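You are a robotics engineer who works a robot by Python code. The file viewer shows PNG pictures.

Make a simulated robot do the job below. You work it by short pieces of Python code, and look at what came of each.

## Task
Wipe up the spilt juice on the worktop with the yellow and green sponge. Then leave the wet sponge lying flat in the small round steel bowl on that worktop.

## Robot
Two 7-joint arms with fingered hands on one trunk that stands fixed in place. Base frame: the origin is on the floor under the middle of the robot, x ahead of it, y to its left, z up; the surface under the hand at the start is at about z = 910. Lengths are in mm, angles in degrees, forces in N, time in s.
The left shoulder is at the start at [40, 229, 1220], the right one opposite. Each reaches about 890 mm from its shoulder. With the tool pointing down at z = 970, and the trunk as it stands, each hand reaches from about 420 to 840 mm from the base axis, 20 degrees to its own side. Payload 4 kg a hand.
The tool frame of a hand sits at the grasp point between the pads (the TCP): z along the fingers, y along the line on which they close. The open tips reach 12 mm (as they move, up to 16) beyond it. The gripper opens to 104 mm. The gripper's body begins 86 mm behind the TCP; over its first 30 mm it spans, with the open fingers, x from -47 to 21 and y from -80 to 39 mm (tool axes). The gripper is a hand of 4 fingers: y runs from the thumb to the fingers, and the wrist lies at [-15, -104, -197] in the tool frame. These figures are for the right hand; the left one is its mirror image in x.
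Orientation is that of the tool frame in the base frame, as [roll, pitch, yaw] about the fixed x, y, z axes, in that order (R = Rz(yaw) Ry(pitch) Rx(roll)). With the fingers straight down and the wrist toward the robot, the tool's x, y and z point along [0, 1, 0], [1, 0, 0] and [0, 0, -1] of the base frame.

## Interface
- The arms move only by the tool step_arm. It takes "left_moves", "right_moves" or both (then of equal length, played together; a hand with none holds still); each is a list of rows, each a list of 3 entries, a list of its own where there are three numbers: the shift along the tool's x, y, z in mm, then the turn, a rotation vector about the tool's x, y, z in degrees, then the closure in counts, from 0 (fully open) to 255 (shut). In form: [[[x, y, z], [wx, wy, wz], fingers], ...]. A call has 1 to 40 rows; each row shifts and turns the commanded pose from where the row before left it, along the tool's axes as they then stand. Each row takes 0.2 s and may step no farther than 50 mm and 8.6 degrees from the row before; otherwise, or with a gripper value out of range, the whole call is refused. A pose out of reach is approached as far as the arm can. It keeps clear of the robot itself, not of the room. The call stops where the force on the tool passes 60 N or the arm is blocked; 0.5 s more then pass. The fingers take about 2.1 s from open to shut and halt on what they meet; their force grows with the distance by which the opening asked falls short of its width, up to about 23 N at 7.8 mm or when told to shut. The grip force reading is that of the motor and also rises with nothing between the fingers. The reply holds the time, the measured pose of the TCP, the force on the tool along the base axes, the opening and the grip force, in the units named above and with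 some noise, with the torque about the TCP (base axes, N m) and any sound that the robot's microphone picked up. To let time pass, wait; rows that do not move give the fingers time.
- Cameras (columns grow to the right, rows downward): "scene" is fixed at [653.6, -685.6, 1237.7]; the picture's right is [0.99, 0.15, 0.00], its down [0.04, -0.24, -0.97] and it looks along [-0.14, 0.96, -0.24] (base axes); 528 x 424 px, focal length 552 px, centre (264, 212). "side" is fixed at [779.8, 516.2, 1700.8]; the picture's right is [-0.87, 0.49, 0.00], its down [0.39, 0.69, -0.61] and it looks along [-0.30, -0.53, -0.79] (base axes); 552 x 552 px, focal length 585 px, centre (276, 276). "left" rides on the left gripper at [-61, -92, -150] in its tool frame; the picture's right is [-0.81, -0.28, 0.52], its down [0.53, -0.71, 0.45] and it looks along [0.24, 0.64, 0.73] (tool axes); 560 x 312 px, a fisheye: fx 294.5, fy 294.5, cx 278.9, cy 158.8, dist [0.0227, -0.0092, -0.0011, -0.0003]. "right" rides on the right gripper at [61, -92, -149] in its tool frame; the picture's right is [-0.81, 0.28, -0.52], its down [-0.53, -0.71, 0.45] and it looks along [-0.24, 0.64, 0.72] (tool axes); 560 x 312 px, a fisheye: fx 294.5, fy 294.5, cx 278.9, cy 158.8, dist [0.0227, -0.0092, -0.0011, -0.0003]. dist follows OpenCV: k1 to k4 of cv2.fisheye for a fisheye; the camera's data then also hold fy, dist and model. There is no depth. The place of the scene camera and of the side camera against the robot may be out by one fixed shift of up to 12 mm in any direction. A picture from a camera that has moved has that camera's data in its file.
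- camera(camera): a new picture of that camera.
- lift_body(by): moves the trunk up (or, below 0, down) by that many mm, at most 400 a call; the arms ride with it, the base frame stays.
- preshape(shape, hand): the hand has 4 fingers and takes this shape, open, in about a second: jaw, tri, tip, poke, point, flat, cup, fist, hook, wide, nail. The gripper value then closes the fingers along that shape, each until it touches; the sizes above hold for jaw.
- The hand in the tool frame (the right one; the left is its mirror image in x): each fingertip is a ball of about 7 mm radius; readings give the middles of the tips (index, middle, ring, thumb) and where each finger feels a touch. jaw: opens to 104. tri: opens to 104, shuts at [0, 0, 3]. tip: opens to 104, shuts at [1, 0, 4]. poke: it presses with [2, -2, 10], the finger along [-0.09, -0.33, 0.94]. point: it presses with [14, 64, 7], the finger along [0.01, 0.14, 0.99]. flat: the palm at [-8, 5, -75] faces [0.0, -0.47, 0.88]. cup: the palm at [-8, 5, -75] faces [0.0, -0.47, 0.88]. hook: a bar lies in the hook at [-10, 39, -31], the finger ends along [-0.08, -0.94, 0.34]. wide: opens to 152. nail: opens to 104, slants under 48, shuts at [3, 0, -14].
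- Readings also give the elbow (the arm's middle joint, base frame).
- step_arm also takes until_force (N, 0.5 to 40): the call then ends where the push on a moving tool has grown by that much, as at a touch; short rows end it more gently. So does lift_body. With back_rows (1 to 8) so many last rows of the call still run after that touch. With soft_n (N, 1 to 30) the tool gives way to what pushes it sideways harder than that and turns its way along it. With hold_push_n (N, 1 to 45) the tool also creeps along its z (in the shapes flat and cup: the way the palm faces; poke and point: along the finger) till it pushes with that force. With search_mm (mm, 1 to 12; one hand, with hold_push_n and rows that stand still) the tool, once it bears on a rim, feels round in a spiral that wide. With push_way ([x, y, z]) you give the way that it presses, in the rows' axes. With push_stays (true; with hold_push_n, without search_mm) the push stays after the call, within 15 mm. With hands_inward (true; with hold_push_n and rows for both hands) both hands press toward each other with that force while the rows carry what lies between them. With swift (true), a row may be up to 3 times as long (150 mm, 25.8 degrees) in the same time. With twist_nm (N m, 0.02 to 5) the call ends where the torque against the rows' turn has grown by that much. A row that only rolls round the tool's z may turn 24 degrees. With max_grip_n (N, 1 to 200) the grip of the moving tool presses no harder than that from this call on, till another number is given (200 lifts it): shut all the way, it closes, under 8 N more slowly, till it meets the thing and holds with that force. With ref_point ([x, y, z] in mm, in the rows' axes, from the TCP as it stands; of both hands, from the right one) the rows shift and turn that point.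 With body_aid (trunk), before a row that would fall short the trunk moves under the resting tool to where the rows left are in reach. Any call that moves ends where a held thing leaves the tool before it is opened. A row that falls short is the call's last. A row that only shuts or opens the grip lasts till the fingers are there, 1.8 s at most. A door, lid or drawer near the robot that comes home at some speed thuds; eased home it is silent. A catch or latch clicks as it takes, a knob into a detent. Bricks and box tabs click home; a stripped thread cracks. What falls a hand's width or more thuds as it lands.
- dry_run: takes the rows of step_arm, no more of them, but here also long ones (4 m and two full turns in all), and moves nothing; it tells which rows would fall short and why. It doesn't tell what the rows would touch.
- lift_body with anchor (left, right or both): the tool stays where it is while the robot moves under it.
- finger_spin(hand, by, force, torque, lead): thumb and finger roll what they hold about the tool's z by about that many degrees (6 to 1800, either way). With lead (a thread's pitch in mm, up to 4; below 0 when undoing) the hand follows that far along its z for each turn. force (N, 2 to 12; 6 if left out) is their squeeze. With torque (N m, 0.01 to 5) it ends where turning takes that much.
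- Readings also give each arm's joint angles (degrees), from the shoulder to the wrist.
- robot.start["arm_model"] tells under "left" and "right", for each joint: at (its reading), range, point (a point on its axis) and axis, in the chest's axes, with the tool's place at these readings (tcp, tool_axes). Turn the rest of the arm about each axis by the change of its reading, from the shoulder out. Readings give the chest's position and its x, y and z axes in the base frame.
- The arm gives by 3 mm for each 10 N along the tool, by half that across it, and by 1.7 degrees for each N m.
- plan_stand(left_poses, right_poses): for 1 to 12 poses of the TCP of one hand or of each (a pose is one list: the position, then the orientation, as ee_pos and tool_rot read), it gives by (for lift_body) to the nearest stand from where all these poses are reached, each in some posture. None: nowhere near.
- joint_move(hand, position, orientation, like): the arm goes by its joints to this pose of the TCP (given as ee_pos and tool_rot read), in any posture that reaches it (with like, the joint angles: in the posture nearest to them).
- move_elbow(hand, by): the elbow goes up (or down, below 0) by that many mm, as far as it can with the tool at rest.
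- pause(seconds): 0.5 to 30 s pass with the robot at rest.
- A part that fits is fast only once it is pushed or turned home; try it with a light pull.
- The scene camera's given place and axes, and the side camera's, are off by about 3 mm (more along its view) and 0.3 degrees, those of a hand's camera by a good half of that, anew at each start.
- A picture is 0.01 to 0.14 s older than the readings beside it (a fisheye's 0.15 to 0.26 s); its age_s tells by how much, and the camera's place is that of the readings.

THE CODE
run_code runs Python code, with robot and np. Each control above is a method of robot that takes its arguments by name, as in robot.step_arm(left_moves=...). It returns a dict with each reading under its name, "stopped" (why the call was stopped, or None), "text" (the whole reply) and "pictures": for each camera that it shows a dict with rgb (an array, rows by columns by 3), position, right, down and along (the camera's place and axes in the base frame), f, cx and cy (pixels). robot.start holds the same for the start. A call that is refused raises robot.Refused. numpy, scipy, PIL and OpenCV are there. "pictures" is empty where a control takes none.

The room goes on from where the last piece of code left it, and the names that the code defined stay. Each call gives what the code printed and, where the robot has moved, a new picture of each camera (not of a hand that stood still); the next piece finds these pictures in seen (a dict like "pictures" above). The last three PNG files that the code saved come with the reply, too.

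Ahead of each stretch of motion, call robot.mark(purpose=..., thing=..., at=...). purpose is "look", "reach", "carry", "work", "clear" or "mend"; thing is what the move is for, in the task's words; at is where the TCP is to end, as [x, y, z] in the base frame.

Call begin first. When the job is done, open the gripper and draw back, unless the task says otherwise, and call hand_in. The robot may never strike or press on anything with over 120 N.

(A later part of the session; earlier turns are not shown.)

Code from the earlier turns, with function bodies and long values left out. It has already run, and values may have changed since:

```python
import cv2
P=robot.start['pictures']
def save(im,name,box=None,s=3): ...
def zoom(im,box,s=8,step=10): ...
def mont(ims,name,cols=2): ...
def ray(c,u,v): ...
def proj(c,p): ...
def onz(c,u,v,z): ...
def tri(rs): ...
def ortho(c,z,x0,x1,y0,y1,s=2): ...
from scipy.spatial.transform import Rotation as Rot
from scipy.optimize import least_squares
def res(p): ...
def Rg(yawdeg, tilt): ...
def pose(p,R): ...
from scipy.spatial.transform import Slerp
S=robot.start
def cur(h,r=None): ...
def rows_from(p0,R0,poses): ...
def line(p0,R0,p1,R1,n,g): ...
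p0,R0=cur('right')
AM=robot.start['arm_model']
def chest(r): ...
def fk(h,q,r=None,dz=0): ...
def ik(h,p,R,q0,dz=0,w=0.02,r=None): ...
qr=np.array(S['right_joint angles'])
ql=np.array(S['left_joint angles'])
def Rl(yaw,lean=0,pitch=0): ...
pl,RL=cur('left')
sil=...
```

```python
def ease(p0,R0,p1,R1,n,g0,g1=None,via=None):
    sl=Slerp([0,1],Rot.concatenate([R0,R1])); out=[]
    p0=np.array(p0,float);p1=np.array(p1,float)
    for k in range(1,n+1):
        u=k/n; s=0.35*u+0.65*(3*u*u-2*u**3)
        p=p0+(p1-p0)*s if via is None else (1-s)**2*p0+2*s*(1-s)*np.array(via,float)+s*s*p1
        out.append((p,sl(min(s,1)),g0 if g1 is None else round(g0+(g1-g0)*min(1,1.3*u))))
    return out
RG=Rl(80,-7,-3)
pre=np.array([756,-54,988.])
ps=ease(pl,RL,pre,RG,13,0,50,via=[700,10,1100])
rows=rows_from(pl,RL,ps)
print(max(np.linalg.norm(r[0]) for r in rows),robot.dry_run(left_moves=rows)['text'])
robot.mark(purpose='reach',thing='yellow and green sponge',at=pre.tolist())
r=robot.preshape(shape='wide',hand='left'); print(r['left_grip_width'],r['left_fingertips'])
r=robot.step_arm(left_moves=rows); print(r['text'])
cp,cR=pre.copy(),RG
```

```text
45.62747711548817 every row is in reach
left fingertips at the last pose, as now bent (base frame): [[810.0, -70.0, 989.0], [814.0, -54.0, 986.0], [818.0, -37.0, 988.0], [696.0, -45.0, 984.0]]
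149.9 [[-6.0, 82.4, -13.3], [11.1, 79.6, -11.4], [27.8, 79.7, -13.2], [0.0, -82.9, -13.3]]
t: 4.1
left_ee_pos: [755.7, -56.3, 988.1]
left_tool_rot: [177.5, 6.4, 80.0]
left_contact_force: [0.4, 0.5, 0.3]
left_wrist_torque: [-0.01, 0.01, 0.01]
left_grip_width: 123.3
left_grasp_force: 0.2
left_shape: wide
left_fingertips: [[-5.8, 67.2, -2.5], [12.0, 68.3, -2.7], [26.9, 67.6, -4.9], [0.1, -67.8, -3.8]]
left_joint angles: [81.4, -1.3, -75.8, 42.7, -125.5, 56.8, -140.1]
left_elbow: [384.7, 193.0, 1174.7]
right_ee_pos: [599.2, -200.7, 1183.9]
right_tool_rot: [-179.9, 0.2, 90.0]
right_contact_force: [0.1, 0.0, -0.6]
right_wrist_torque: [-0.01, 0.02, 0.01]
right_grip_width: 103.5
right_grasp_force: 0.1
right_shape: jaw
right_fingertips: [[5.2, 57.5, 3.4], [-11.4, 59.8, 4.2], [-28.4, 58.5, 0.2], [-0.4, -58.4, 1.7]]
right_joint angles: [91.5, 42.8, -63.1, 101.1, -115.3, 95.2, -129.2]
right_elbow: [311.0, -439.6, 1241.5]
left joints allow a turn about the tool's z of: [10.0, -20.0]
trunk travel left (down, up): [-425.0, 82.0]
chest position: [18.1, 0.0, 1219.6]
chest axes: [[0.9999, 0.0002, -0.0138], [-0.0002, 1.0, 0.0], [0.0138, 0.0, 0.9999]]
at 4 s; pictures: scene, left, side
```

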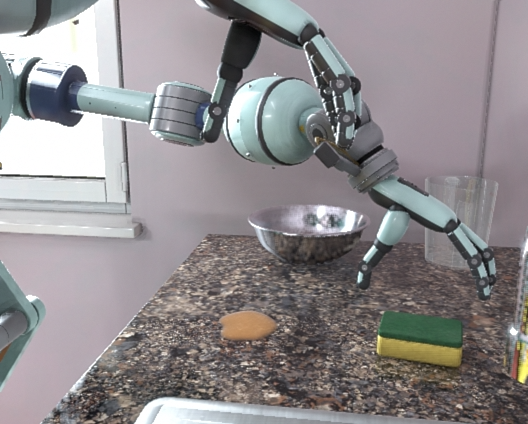

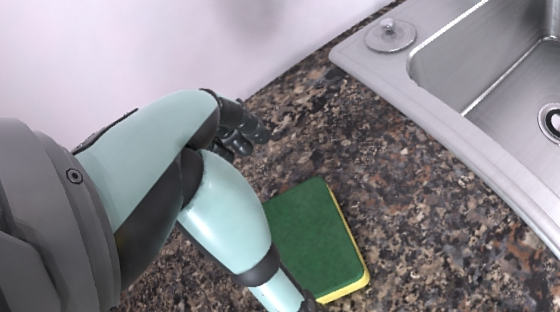

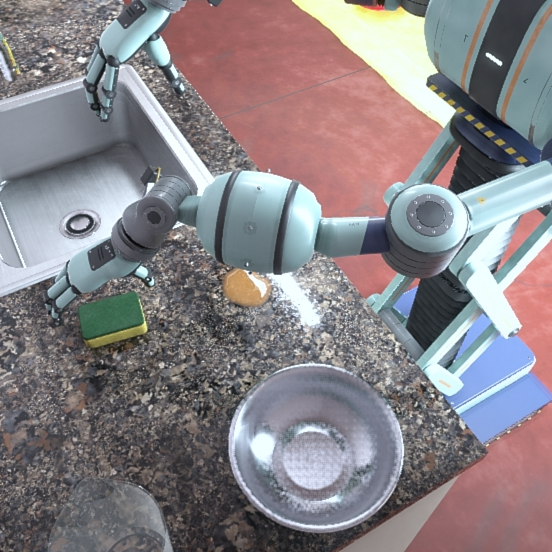

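```python
P1=dict(seen); 
mont([zoom(P1['left']['rgb'],(240,160,390,312),5),ortho(P1['left'],943,690,830,-120,20,5)],'m.png')
# worktop height: match ortho pictures of the close left view and other views
def orthoarr(c,z,x0,x1,y0,y1,s=1):
    xs=np.arange(x1,x0,-1/s); ys=np.arange(y1,y0,-1/s)
    X,Y=np.meshgrid(xs,ys,indexing='ij')
    d=np.stack([X,Y,np.full_like(X,z)],-1)-c['position']
    x,y,zz=d@c['right'],d@c['down'],d@c['along']
    if c.get('model')=='fisheye':
        r=np.hypot(x,y); th=np.arctan2(r,zz);k=c['dist']
        td=th*(1+k[0]*th**2+k[1]*th**4+k[2]*th**6+k[3]*th**8)
        U=c['cx']+c['f']*td*x/r;V=c['cy']+c['f']*td*y/r
    else: U=c['cx']+c['f']*x/zz;V=c['cy']+c['f']*y/zz
    return cv2.remap(c['rgb'],U.astype('f4'),V.astype('f4'),cv2.INTER_CUBIC)
def gr(a): 
    g=cv2.cvtColor(a,cv2.COLOR_RGB2GRAY).astype('f4'); return cv2.GaussianBlur(g,(0,0),1.5)-cv2.GaussianBlur(g,(0,0),8)
for z in (904,907,910,913,916):
    t=gr(orthoarr(P1['left'],z,720,800,-180,-125))
    o=[]
    for k in ('left','right','side'):
        a=gr(orthoarr(P[k],z,700,820,-200,-105)); m=cv2.matchTemplate(a,t,cv2.TM_CCOEFF_NORMED)
        i,j=np.unravel_index(m.argmax(),m.shape); o.append((k,20-int(i),20-int(j),round(float(m.max()),2)))
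    print(z,o)
```

```text
904 [('left', 4, -2, 0.94), ('right', 0, 1, 0.92), ('side', -7, -8, 0.95)]
907 [('left', 2, 0, 0.95), ('right', -1, 0, 0.92), ('side', -5, -6, 0.95)]
910 [('left', 1, 1, 0.93), ('right', -1, -1, 0.91), ('side', -4, -5, 0.94)]
913 [('left', -1, 3, 0.93), ('right', -2, -2, 0.89), ('side', -2, -3, 0.92)]
916 [('left', -2, 5, 0.92), ('right', -2, -3, 0.89), ('side', -1, -2, 0.88)]
at 4 s; pictures: m.png
```

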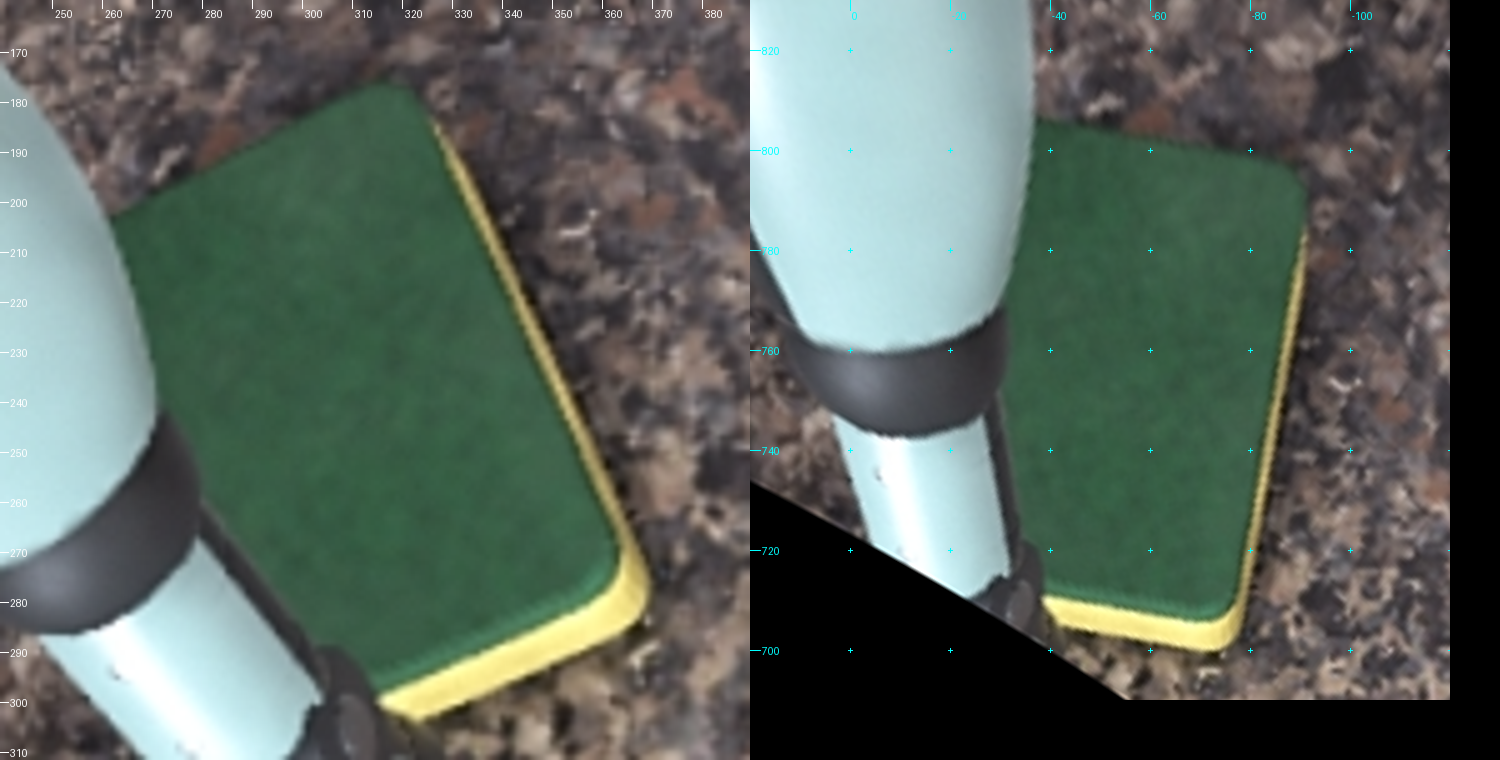

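```python
def brief(r,h='left'):
    print('t',r['t'],'stopped',r['stopped'])
    for k in r:
        if k.startswith(h): print(' ',k,r[k])
    for l in r['text'].split('\n'):
        if not l.startswith(('left_','right_','chest','trunk','t:')): print('  |',l)
cp=np.array([755.8,-56.2,988.])
g=np.array([756.3,-58,932.])
rows=rows_from(cp,cR,ease(cp,cR,g,cR,5,50,68))
print(robot.dry_run(left_moves=rows)['text'])
robot.mark(purpose='reach',thing='yellow and green sponge',at=g.tolist())
r=robot.step_arm(left_moves=rows); brief(r); cp=g.copy()
if r['stopped'] is None and np.linalg.norm(r['left_contact_force'])<3 and np.linalg.norm(np.array(r['left_ee_pos'])-g)<4:
    r=robot.step_arm(left_moves=[[[0,0,0],[0,0,0],255]],max_grip_n=12); brief(r)
```

```text
every row is in reach
left fingertips at the last pose, as now bent (base frame): [[819.0, -73.0, 940.0], [823.0, -56.0, 937.0], [826.0, -40.0, 938.0], [687.0, -44.0, 933.0]]
t 6.4 stopped None
  left_ee_pos [754.0, -54.9, 933.5]
  left_tool_rot [177.4, 6.9, 79.9]
  left_contact_force [-0.5, 0.6, -0.1]
  left_wrist_torque [-0.01, 0.01, 0.01]
  left_grip_width 110.7
  left_grasp_force 0.0
  left_shape wide
  left_fingertips [[-6.8, 62.0, 1.0], [10.5, 62.8, 2.1], [26.7, 62.6, -2.1], [-0.6, -64.3, -0.3]]
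  left_joint angles [79.2, -2.0, -84.1, 39.4, -121.6, 48.9, -138.1]
  left_elbow [379.9, 189.5, 1159.3]
  left joints allow a turn about the tool's z of [10.0, -20.0]
  | left joints allow a turn about the tool's z of: [10.0, -20.0]
at 6 s; pictures: scene, left, side
```

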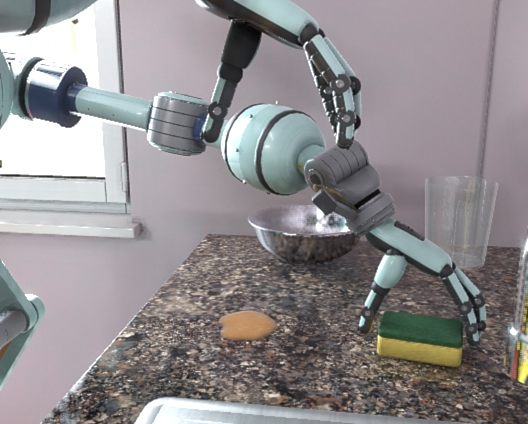

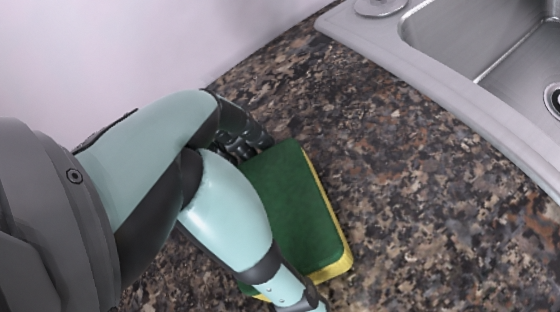

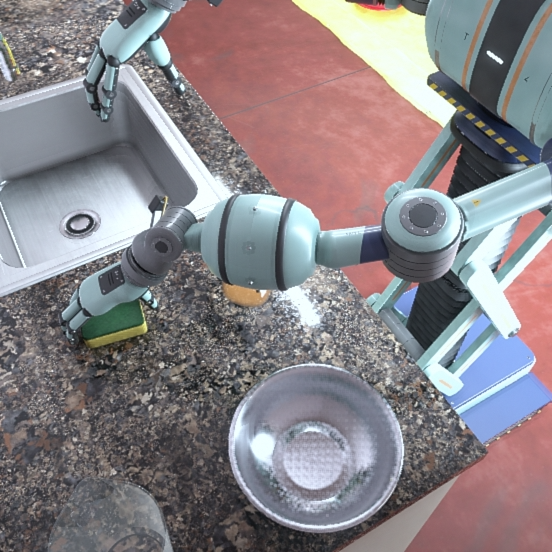

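```python
g=cp+[1.5,-1,-3]
rows=rows_from(cp,cR,[(g,cR,80)])+[[[0,0,0],[0,0,0],255]]
r=robot.step_arm(left_moves=rows,max_grip_n=12); brief(r); cp=g.copy()
c=robot.camera(camera='scene')['pictures']['scene']; c2=robot.camera(camera='left')['pictures']['left']
mont([zoom(c['rgb'],(345,260,505,380),5),zoom(c2['rgb'],(200,110,380,312),4)],'m.png')
```

```text
t 7.7 stopped None
  left_ee_pos [756.4, -56.8, 931.6]
  left_tool_rot [177.5, 7.0, 79.9]
  left_contact_force [-0.8, 0.9, 0.1]
  left_wrist_torque [0.0, -0.02, -0.01]
  left_grip_width 89.0
  left_grasp_force 0.1
  left_shape wide
  left_fingertips [[-6.0, 50.9, 4.8], [10.7, 47.7, 4.3], [26.9, 49.2, -0.4], [-0.4, -53.2, 4.3]]
  left_joint angles [79.1, -3.0, -84.0, 37.3, -121.1, 48.3, -139.3]
  left_elbow [375.8, 179.6, 1162.9]
  left joints allow a turn about the tool's z of [10.0, -10.0]
  | left joints allow a turn about the tool's z of: [10.0, -10.0]
at 9 s; pictures: scene, left, side, m.png
```

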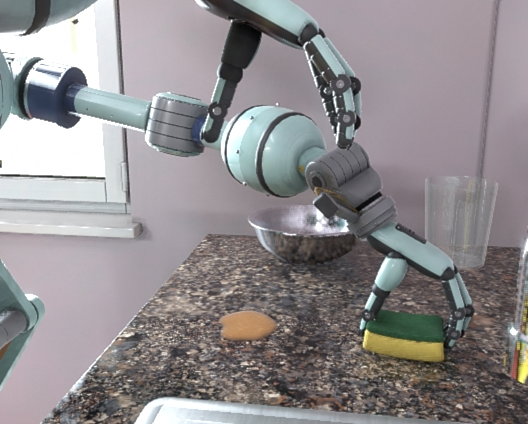

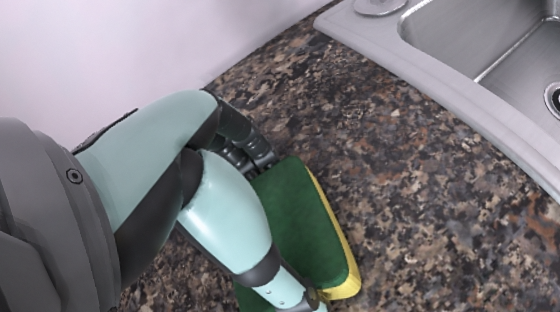

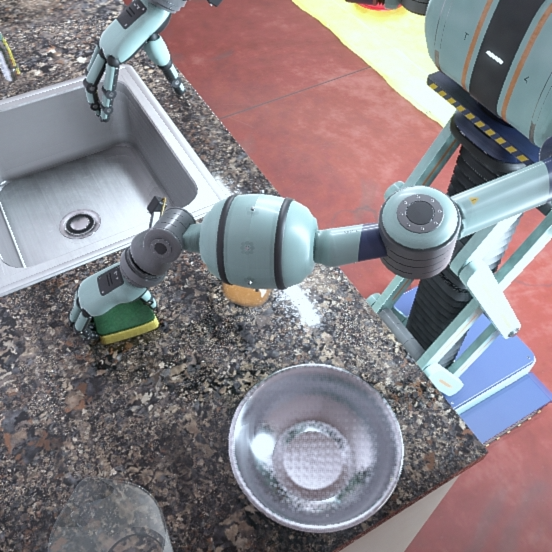

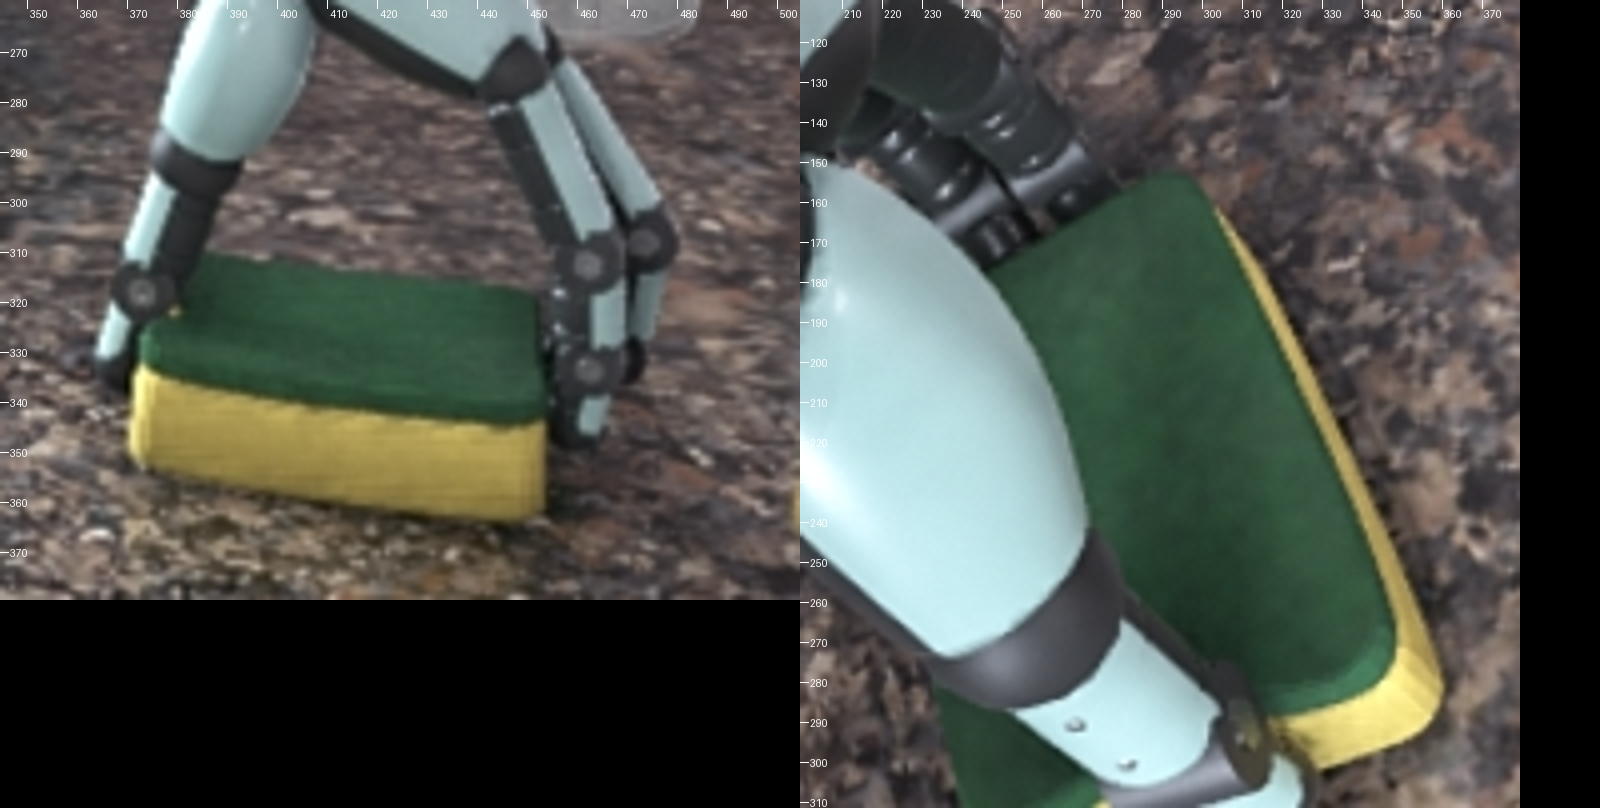

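```python
r=robot.pause(seconds=0.5); brief(r)
c=robot.camera(camera='scene')['pictures']['scene']; c2=robot.camera(camera='left')['pictures']['left']; c3=robot.camera(camera='side')['pictures']['side']
mont([zoom(c['rgb'],(345,260,505,380),5),zoom(c2['rgb'],(200,110,380,312),4),zoom(c3['rgb'],(55,260,185,360),6)],'m.png')
```

```text
t 9.7 stopped None
  left_ee_pos [756.2, -57.4, 929.8]
  left_tool_rot [177.5, 7.0, 79.9]
  left_contact_force [-0.5, -0.5, 0.6]
  left_mean force [-0.05, 0.31, -0.12]
  left_wrist_torque [0.02, 0.01, -0.03]
  left_grip_width 71.8
  left_grasp_force 0.1
  left_shape wide
  left_fingertips [[-5.9, 26.9, 4.0], [10.7, 25.6, 5.2], [28.5, 23.7, 0.7], [-1.3, -64.2, 0.0]]
  left_joint angles [79.0, -2.9, -84.0, 37.5, -121.2, 48.3, -139.1]
  left_elbow [378.1, 180.1, 1162.5]
at 12 s; pictures: scene, left, side, m.png
```

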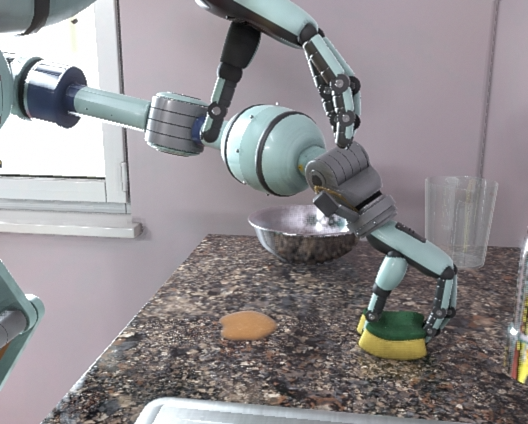

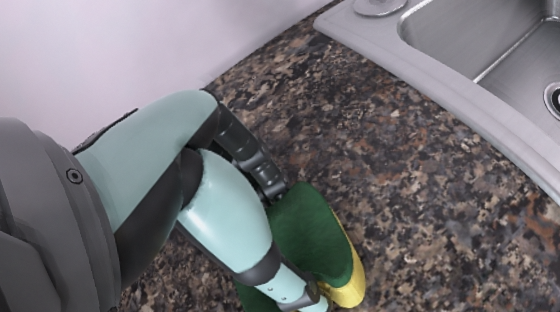

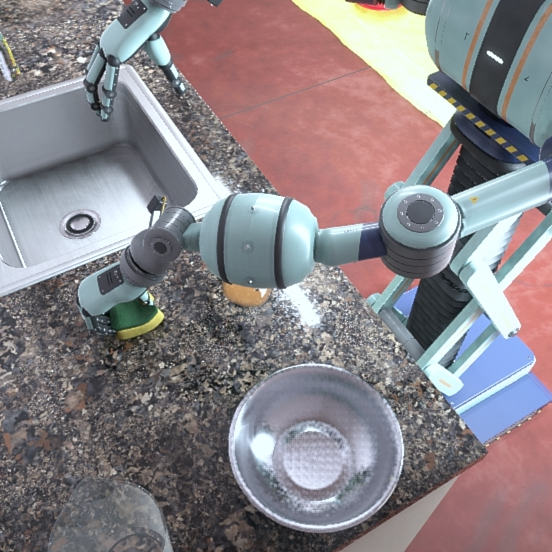

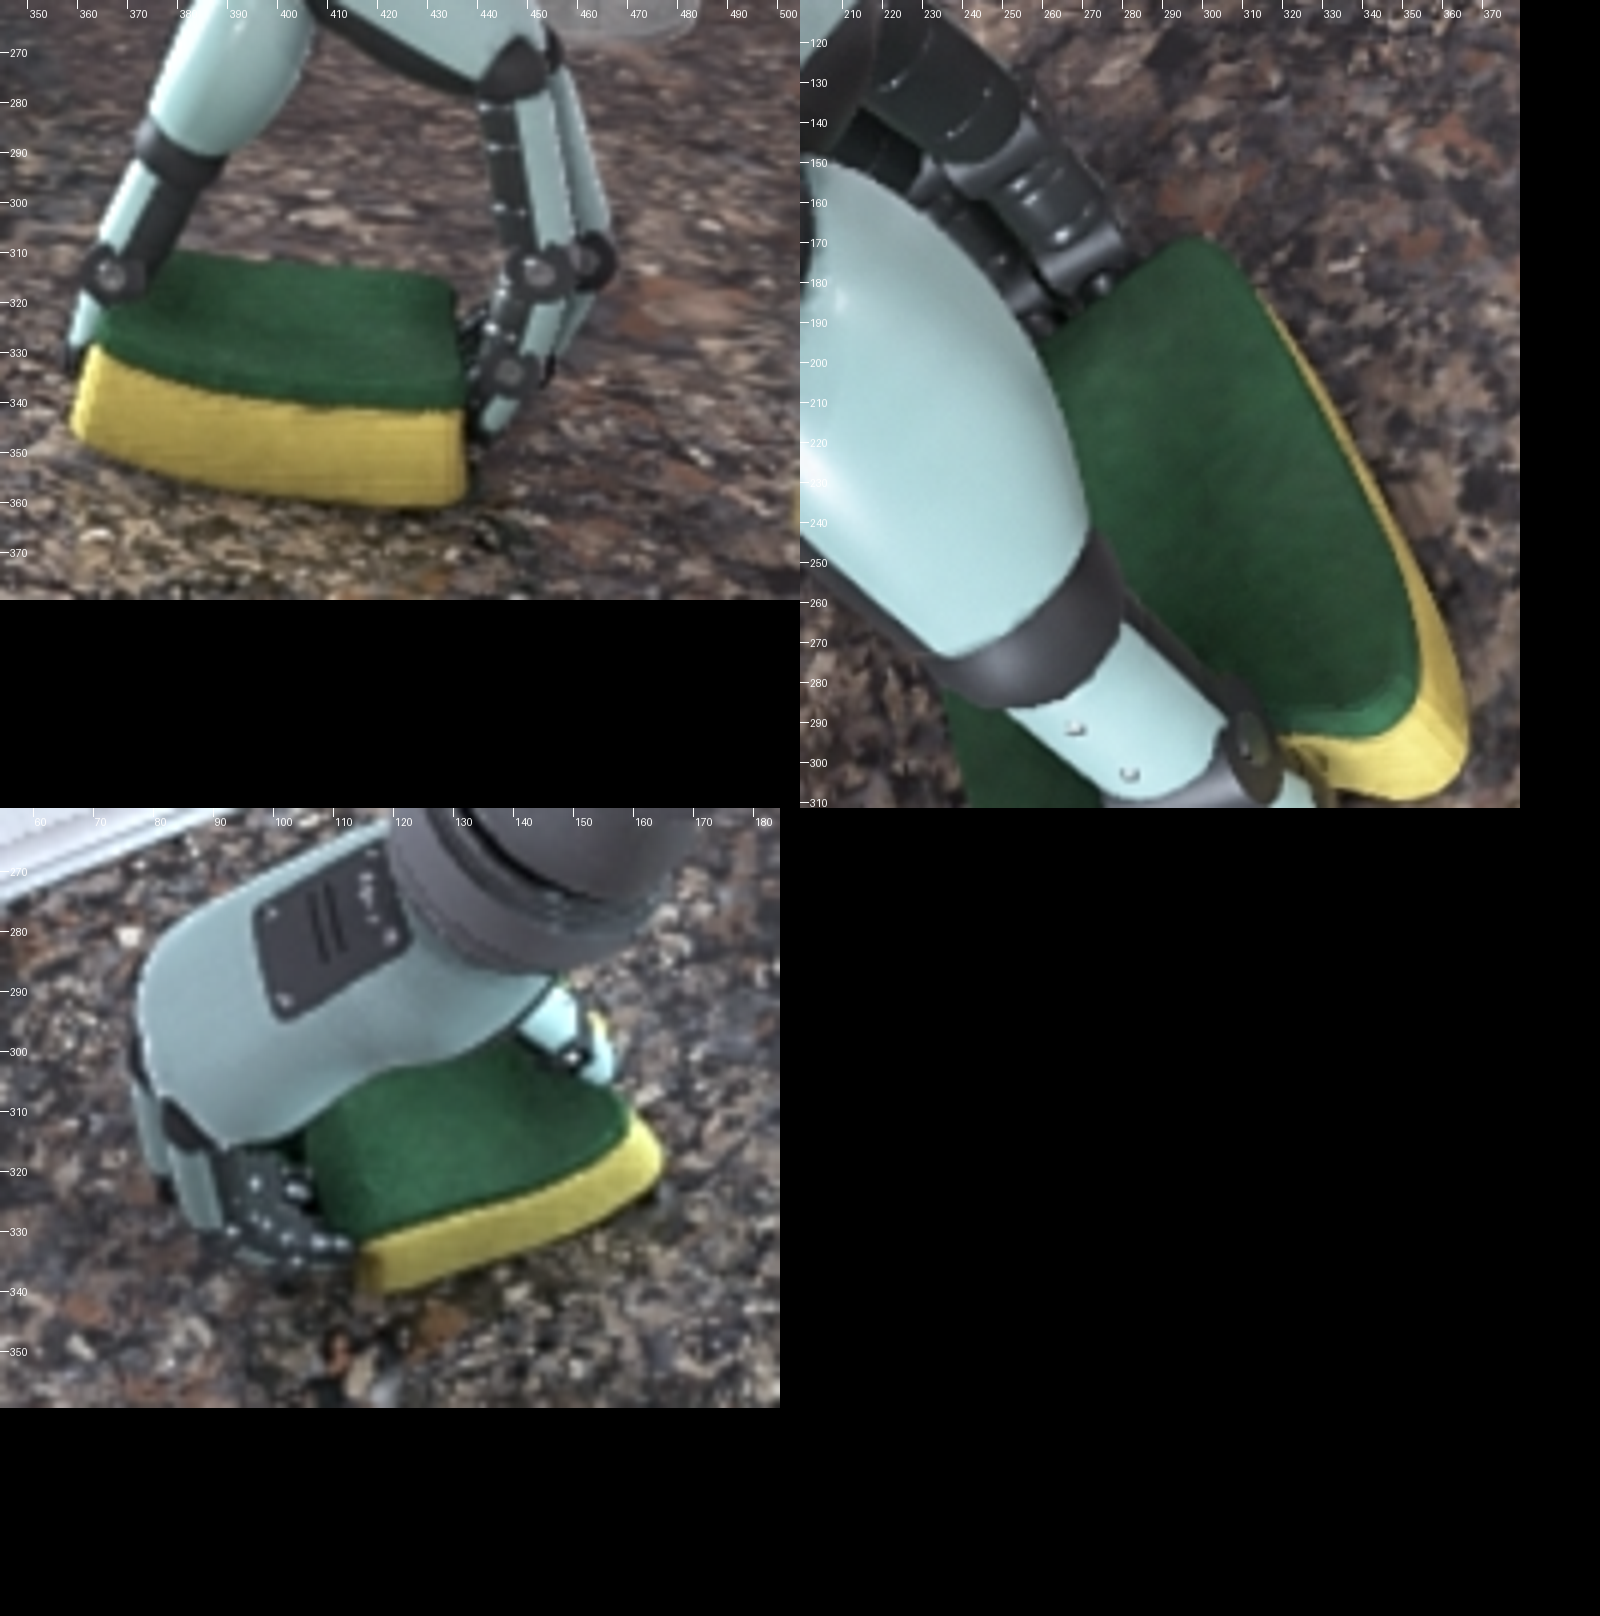

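```python
r=robot.step_arm(left_moves=[[[0,0,0],[0,0,0],125]]*4); brief(r)
def look(boxes,name='m.png',cols=2):
    global PP
    PP={k:robot.camera(camera=k)['pictures'][k] for k in boxes}
    mont([zoom(PP[k]['rgb'],b[:4],b[4]) for k,b in boxes.items()],name,cols)
look(dict(scene=(345,260,505,380,5),left=(200,110,380,312,3),side=(55,260,185,360,6)))
```

```text
t 13.6 stopped None
  left_ee_pos [756.1, -57.4, 929.7]
  left_tool_rot [177.5, 7.0, 79.9]
  left_contact_force [0.0, -0.8, 0.2]
  left_mean force [-0.2, 0.09, 1.33]
  left_wrist_torque [0.0, 0.0, 0.03]
  left_grip_width 79.2
  left_grasp_force 0.1
  left_shape wide
  left_fingertips [[-5.0, 48.4, 4.0], [11.0, 48.0, 3.9], [26.4, 49.1, -0.3], [1.1, -48.4, 2.3]]
  left_joint angles [79.0, -2.9, -84.0, 37.6, -121.2, 48.3, -139.1]
  left_elbow [378.1, 180.1, 1162.5]
  left joints allow a turn about the tool's z of [10.0, -10.0]
  | left joints allow a turn about the tool's z of: [10.0, -10.0]
at 14 s; pictures: scene, left, side, m.png
```

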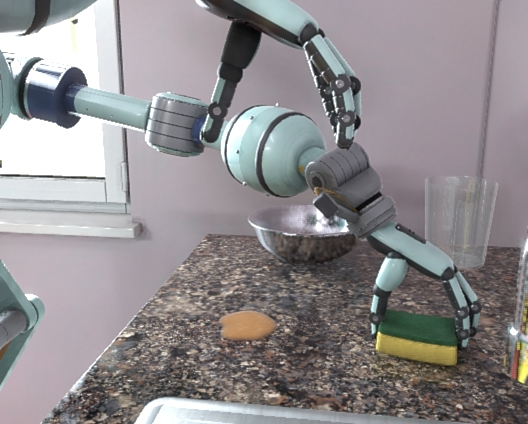

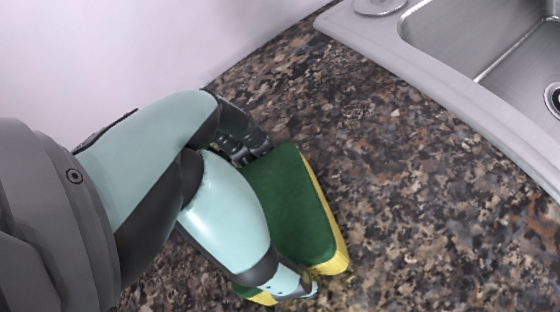

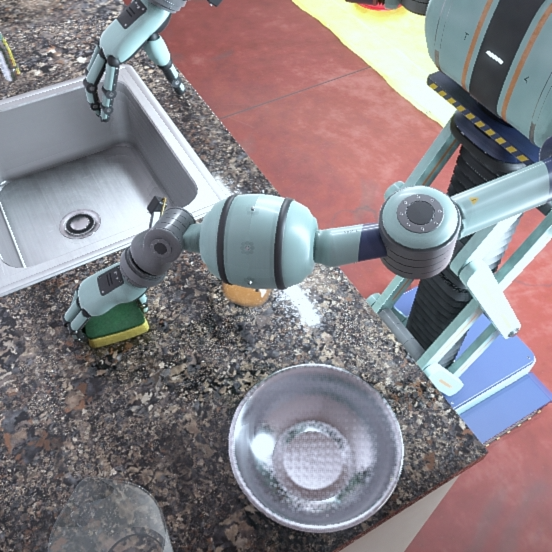

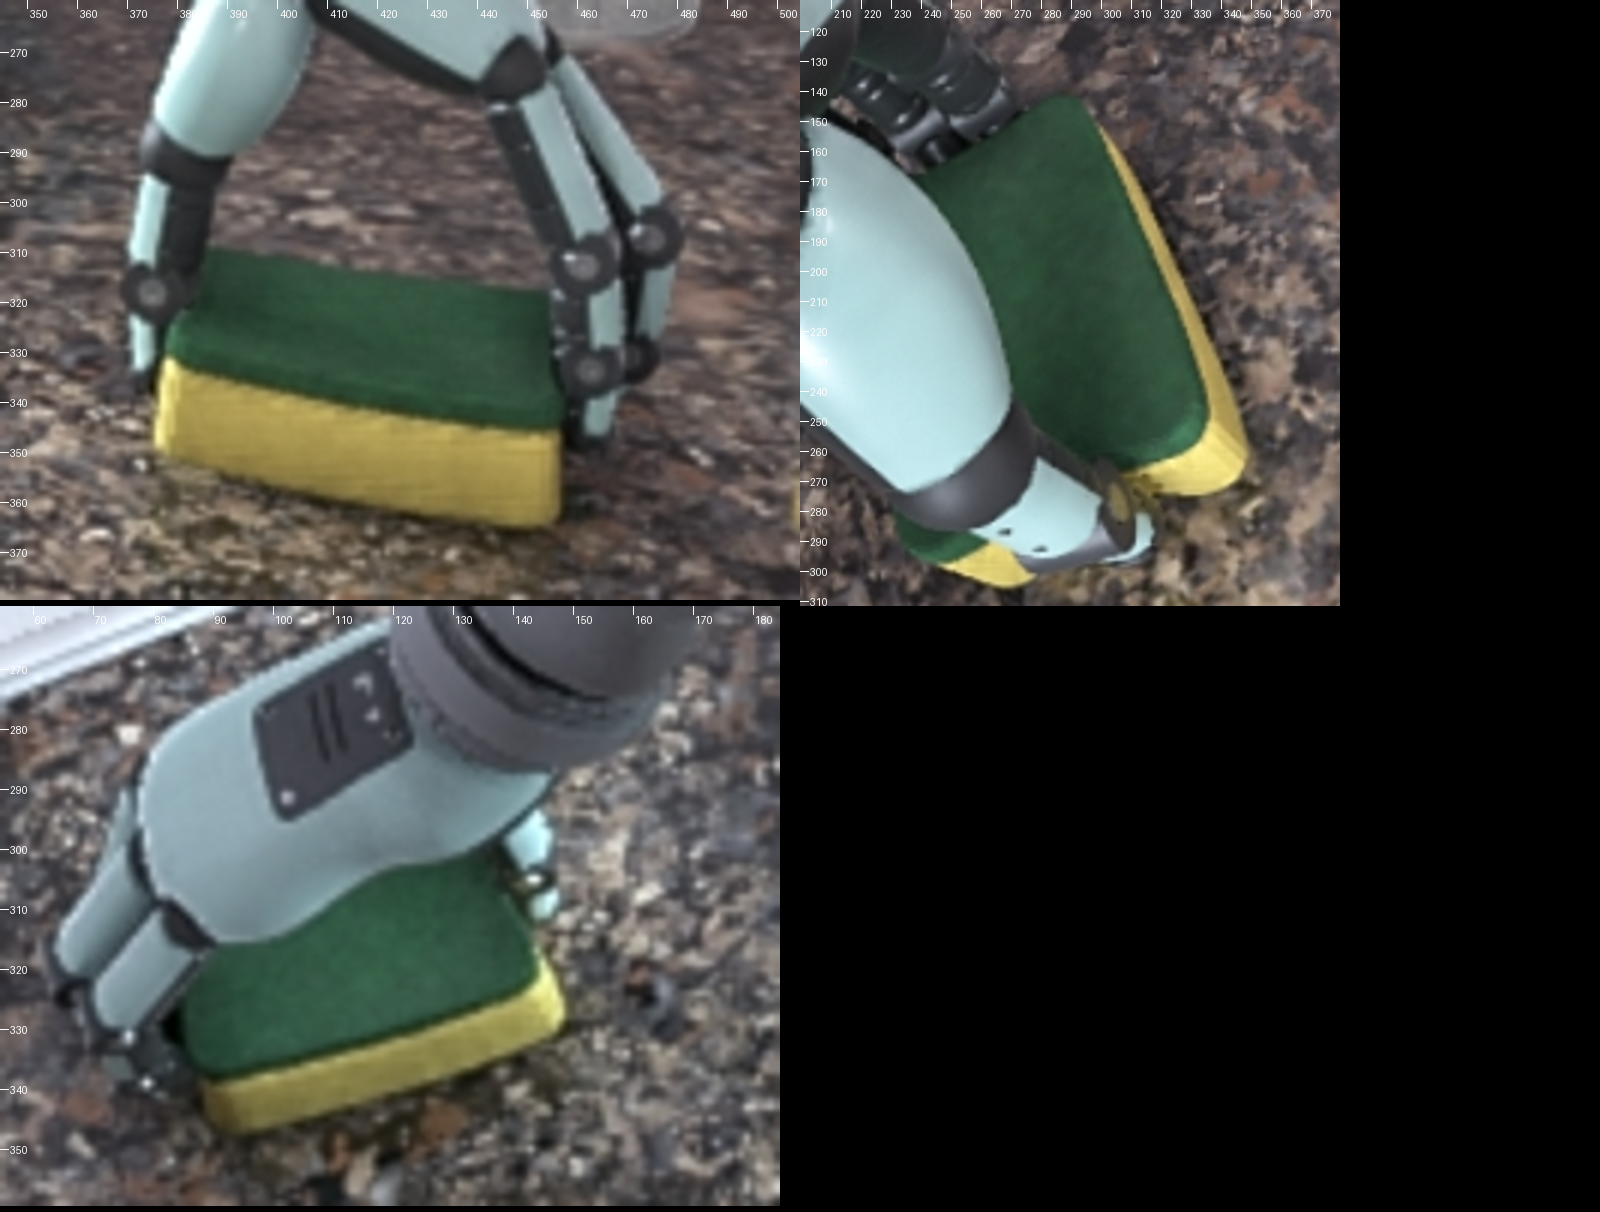

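```python
G=125
cp=np.array([756.3,-57.5,929.5])
def spline(pts,n,R0,R1,g):
    from scipy.interpolate import BSpline
    pts=np.array(pts,float);k=min(3,len(pts)-1)
    t=np.r_[[0]*k,np.linspace(0,1,len(pts)-k+1),[1]*k]
    b=BSpline(t,pts,k); u=np.linspace(0,1,400); xy=b(u); L=np.r_[0,np.cumsum(np.linalg.norm(np.diff(xy,axis=0),axis=1))]
    sl=Slerp([0,1],Rot.concatenate([R0,R1])); out=[]
    for i in range(1,n+1):
        v=i/n; s=min(1,0.25*v+0.75*(3*v*v-2*v**3))
        out.append((b(np.interp(s*L[-1],L,u)),sl(s),g))
    return out
w0=np.array([538,-104,938.])
ps=spline([cp,cp+[-2,0,35],[650,-85,970],w0+[5,0,28],w0],12,cR,cR,G)
rows=rows_from(cp,cR,ps); print(robot.dry_run(left_moves=rows)['text'])
robot.mark(purpose='carry',thing='yellow and green sponge',at=w0.tolist())
r=robot.step_arm(left_moves=rows); brief(r); cp=w0.copy()
look(dict(scene=(180,270,340,390,5),left=(200,110,380,312,3),side=(170,200,300,320,5)))
```

```text
every row is in reach
left fingertips at the last pose, as now bent (base frame): [[583.0, -118.0, 937.0], [585.0, -101.0, 935.0], [588.0, -85.0, 937.0], [489.0, -96.0, 932.0]]
t 16.6 stopped None
  left_ee_pos [537.2, -102.6, 937.7]
  left_tool_rot [176.9, 6.9, 80.0]
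  left_contact_force [-0.3, -0.7, 0.0]
  left_wrist_torque [0.02, 0.02, 0.0]
  left_grip_width 74.4
  left_grasp_force 2.1
  left_shape wide
  left_fingertips [[-5.2, 44.5, 4.0], [10.7, 44.7, 3.7], [27.2, 42.8, -0.3], [-0.4, -44.9, 2.7]]
  left_joint angles [79.9, 11.5, -93.5, 99.5, -140.9, 74.6, -91.8]
  left_elbow [376.3, 266.4, 1159.0]
  left joints allow a turn about the tool's z of [50.0, -90.0]
  | left joints allow a turn about the tool's z of: [50.0, -90.0]
at 17 s; pictures: scene, left, side, m.png
```

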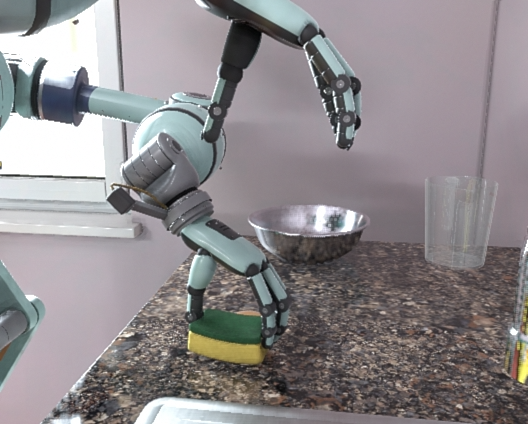

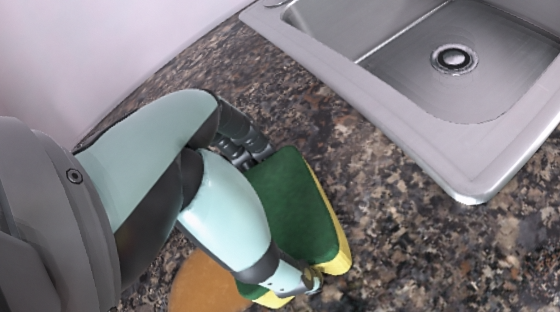

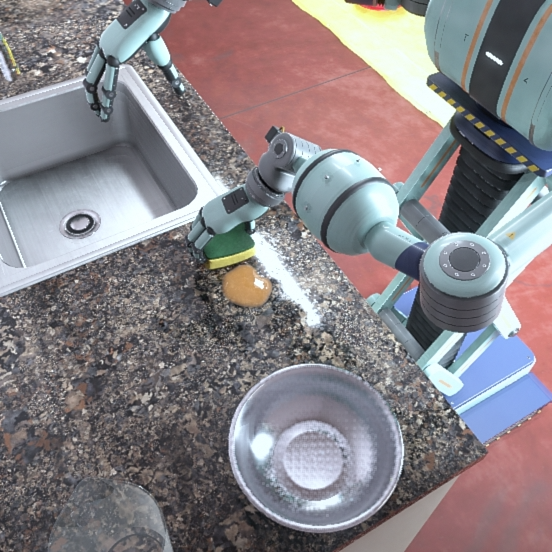

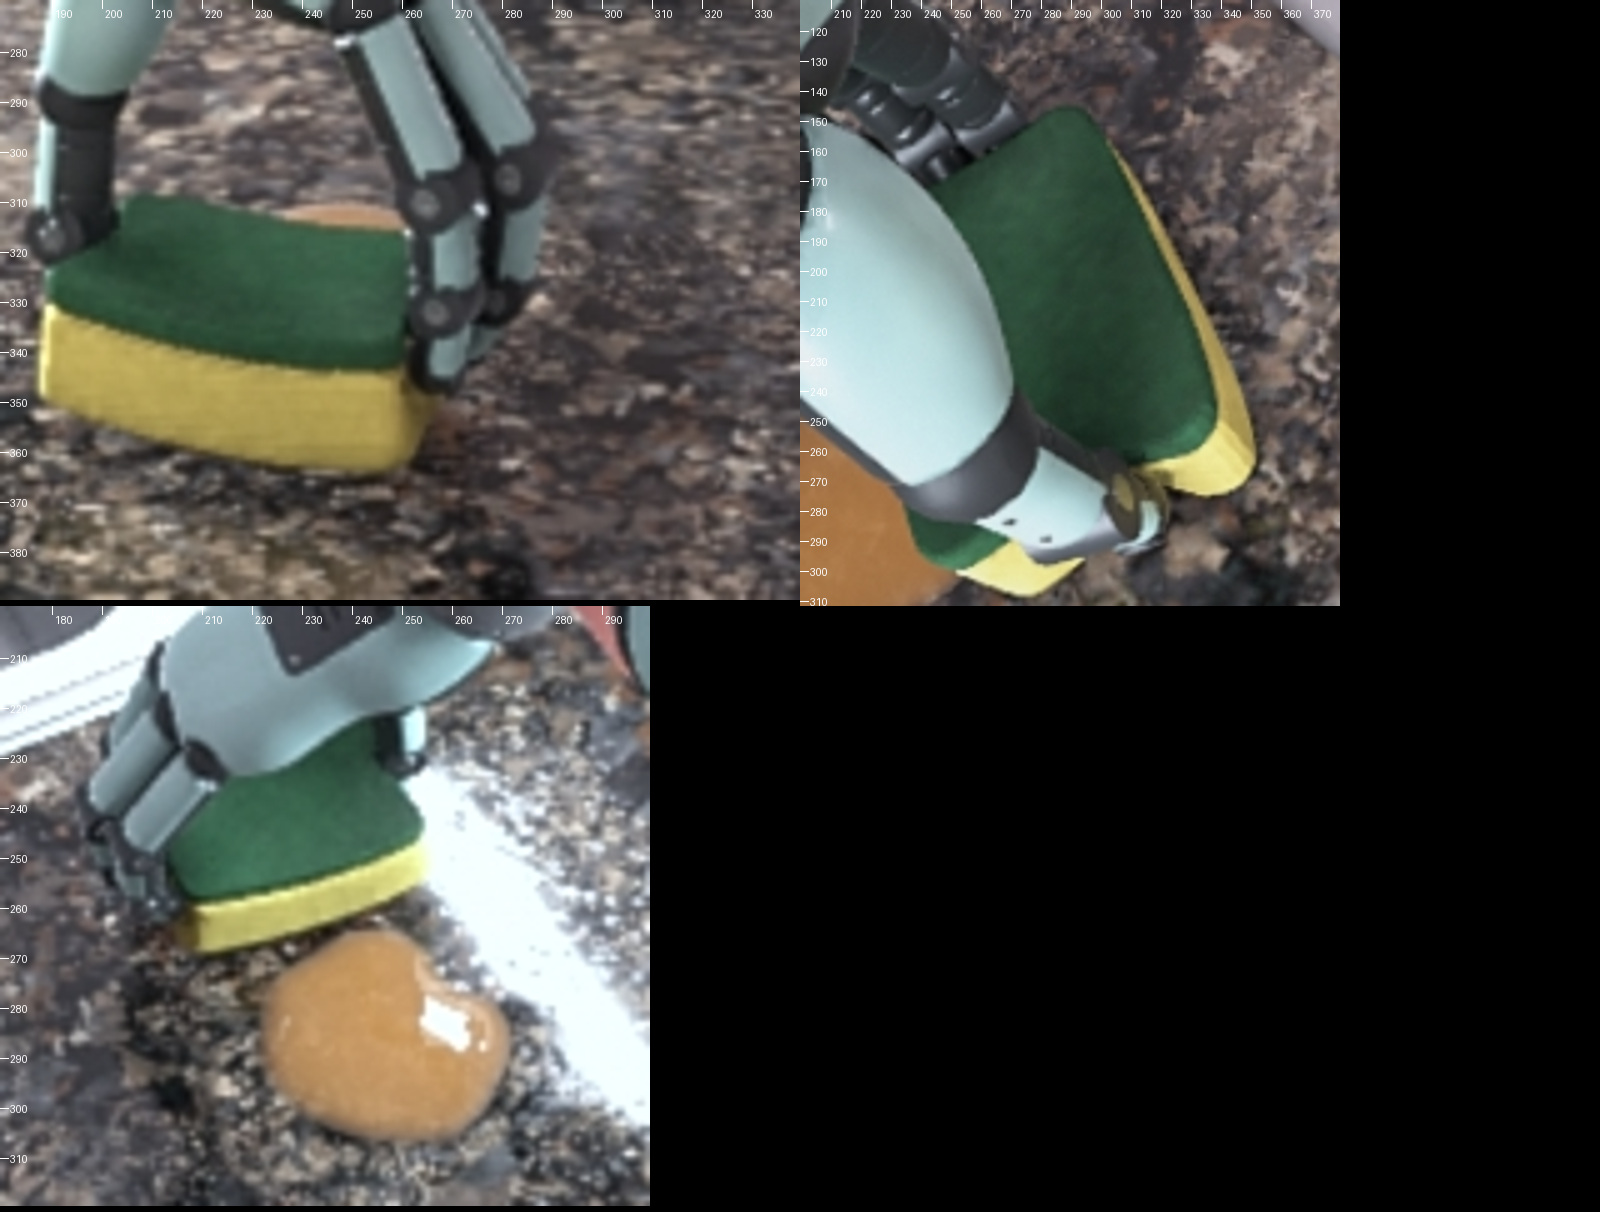

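```python
robot.mark(purpose='work',thing='spilt juice',at=[538,-100,926])
ps=line(cp,cR,cp+[0,3,-13],cR,5,G)
r=robot.step_arm(left_moves=rows_from(cp,cR,ps),until_force=3.5); brief(r)
look(dict(scene=(180,270,340,390,5),left=(200,110,380,312,3),side=(170,200,300,320,5)))
```

```text
t 17.9 stopped None
  left_ee_pos [537.0, -100.3, 927.6]
  left_tool_rot [176.9, 6.9, 80.0]
  left_contact_force [0.7, -0.1, 2.0]
  left_wrist_torque [-0.01, 0.01, 0.03]
  left_grip_width 77.8
  left_grasp_force 0.2
  left_shape wide
  left_fingertips [[-6.4, 47.6, 4.0], [10.7, 44.7, 3.7], [28.0, 40.5, -0.1], [-0.3, -48.6, 3.1]]
  left_joint angles [78.9, 11.8, -94.3, 99.2, -142.2, 73.6, -91.5]
  left_elbow [380.5, 270.8, 1153.5]
  left joints allow a turn about the tool's z of [50.0, -110.0]
  | left joints allow a turn about the tool's z of: [50.0, -110.0]
at 18 s; pictures: scene, left, side, m.png
```

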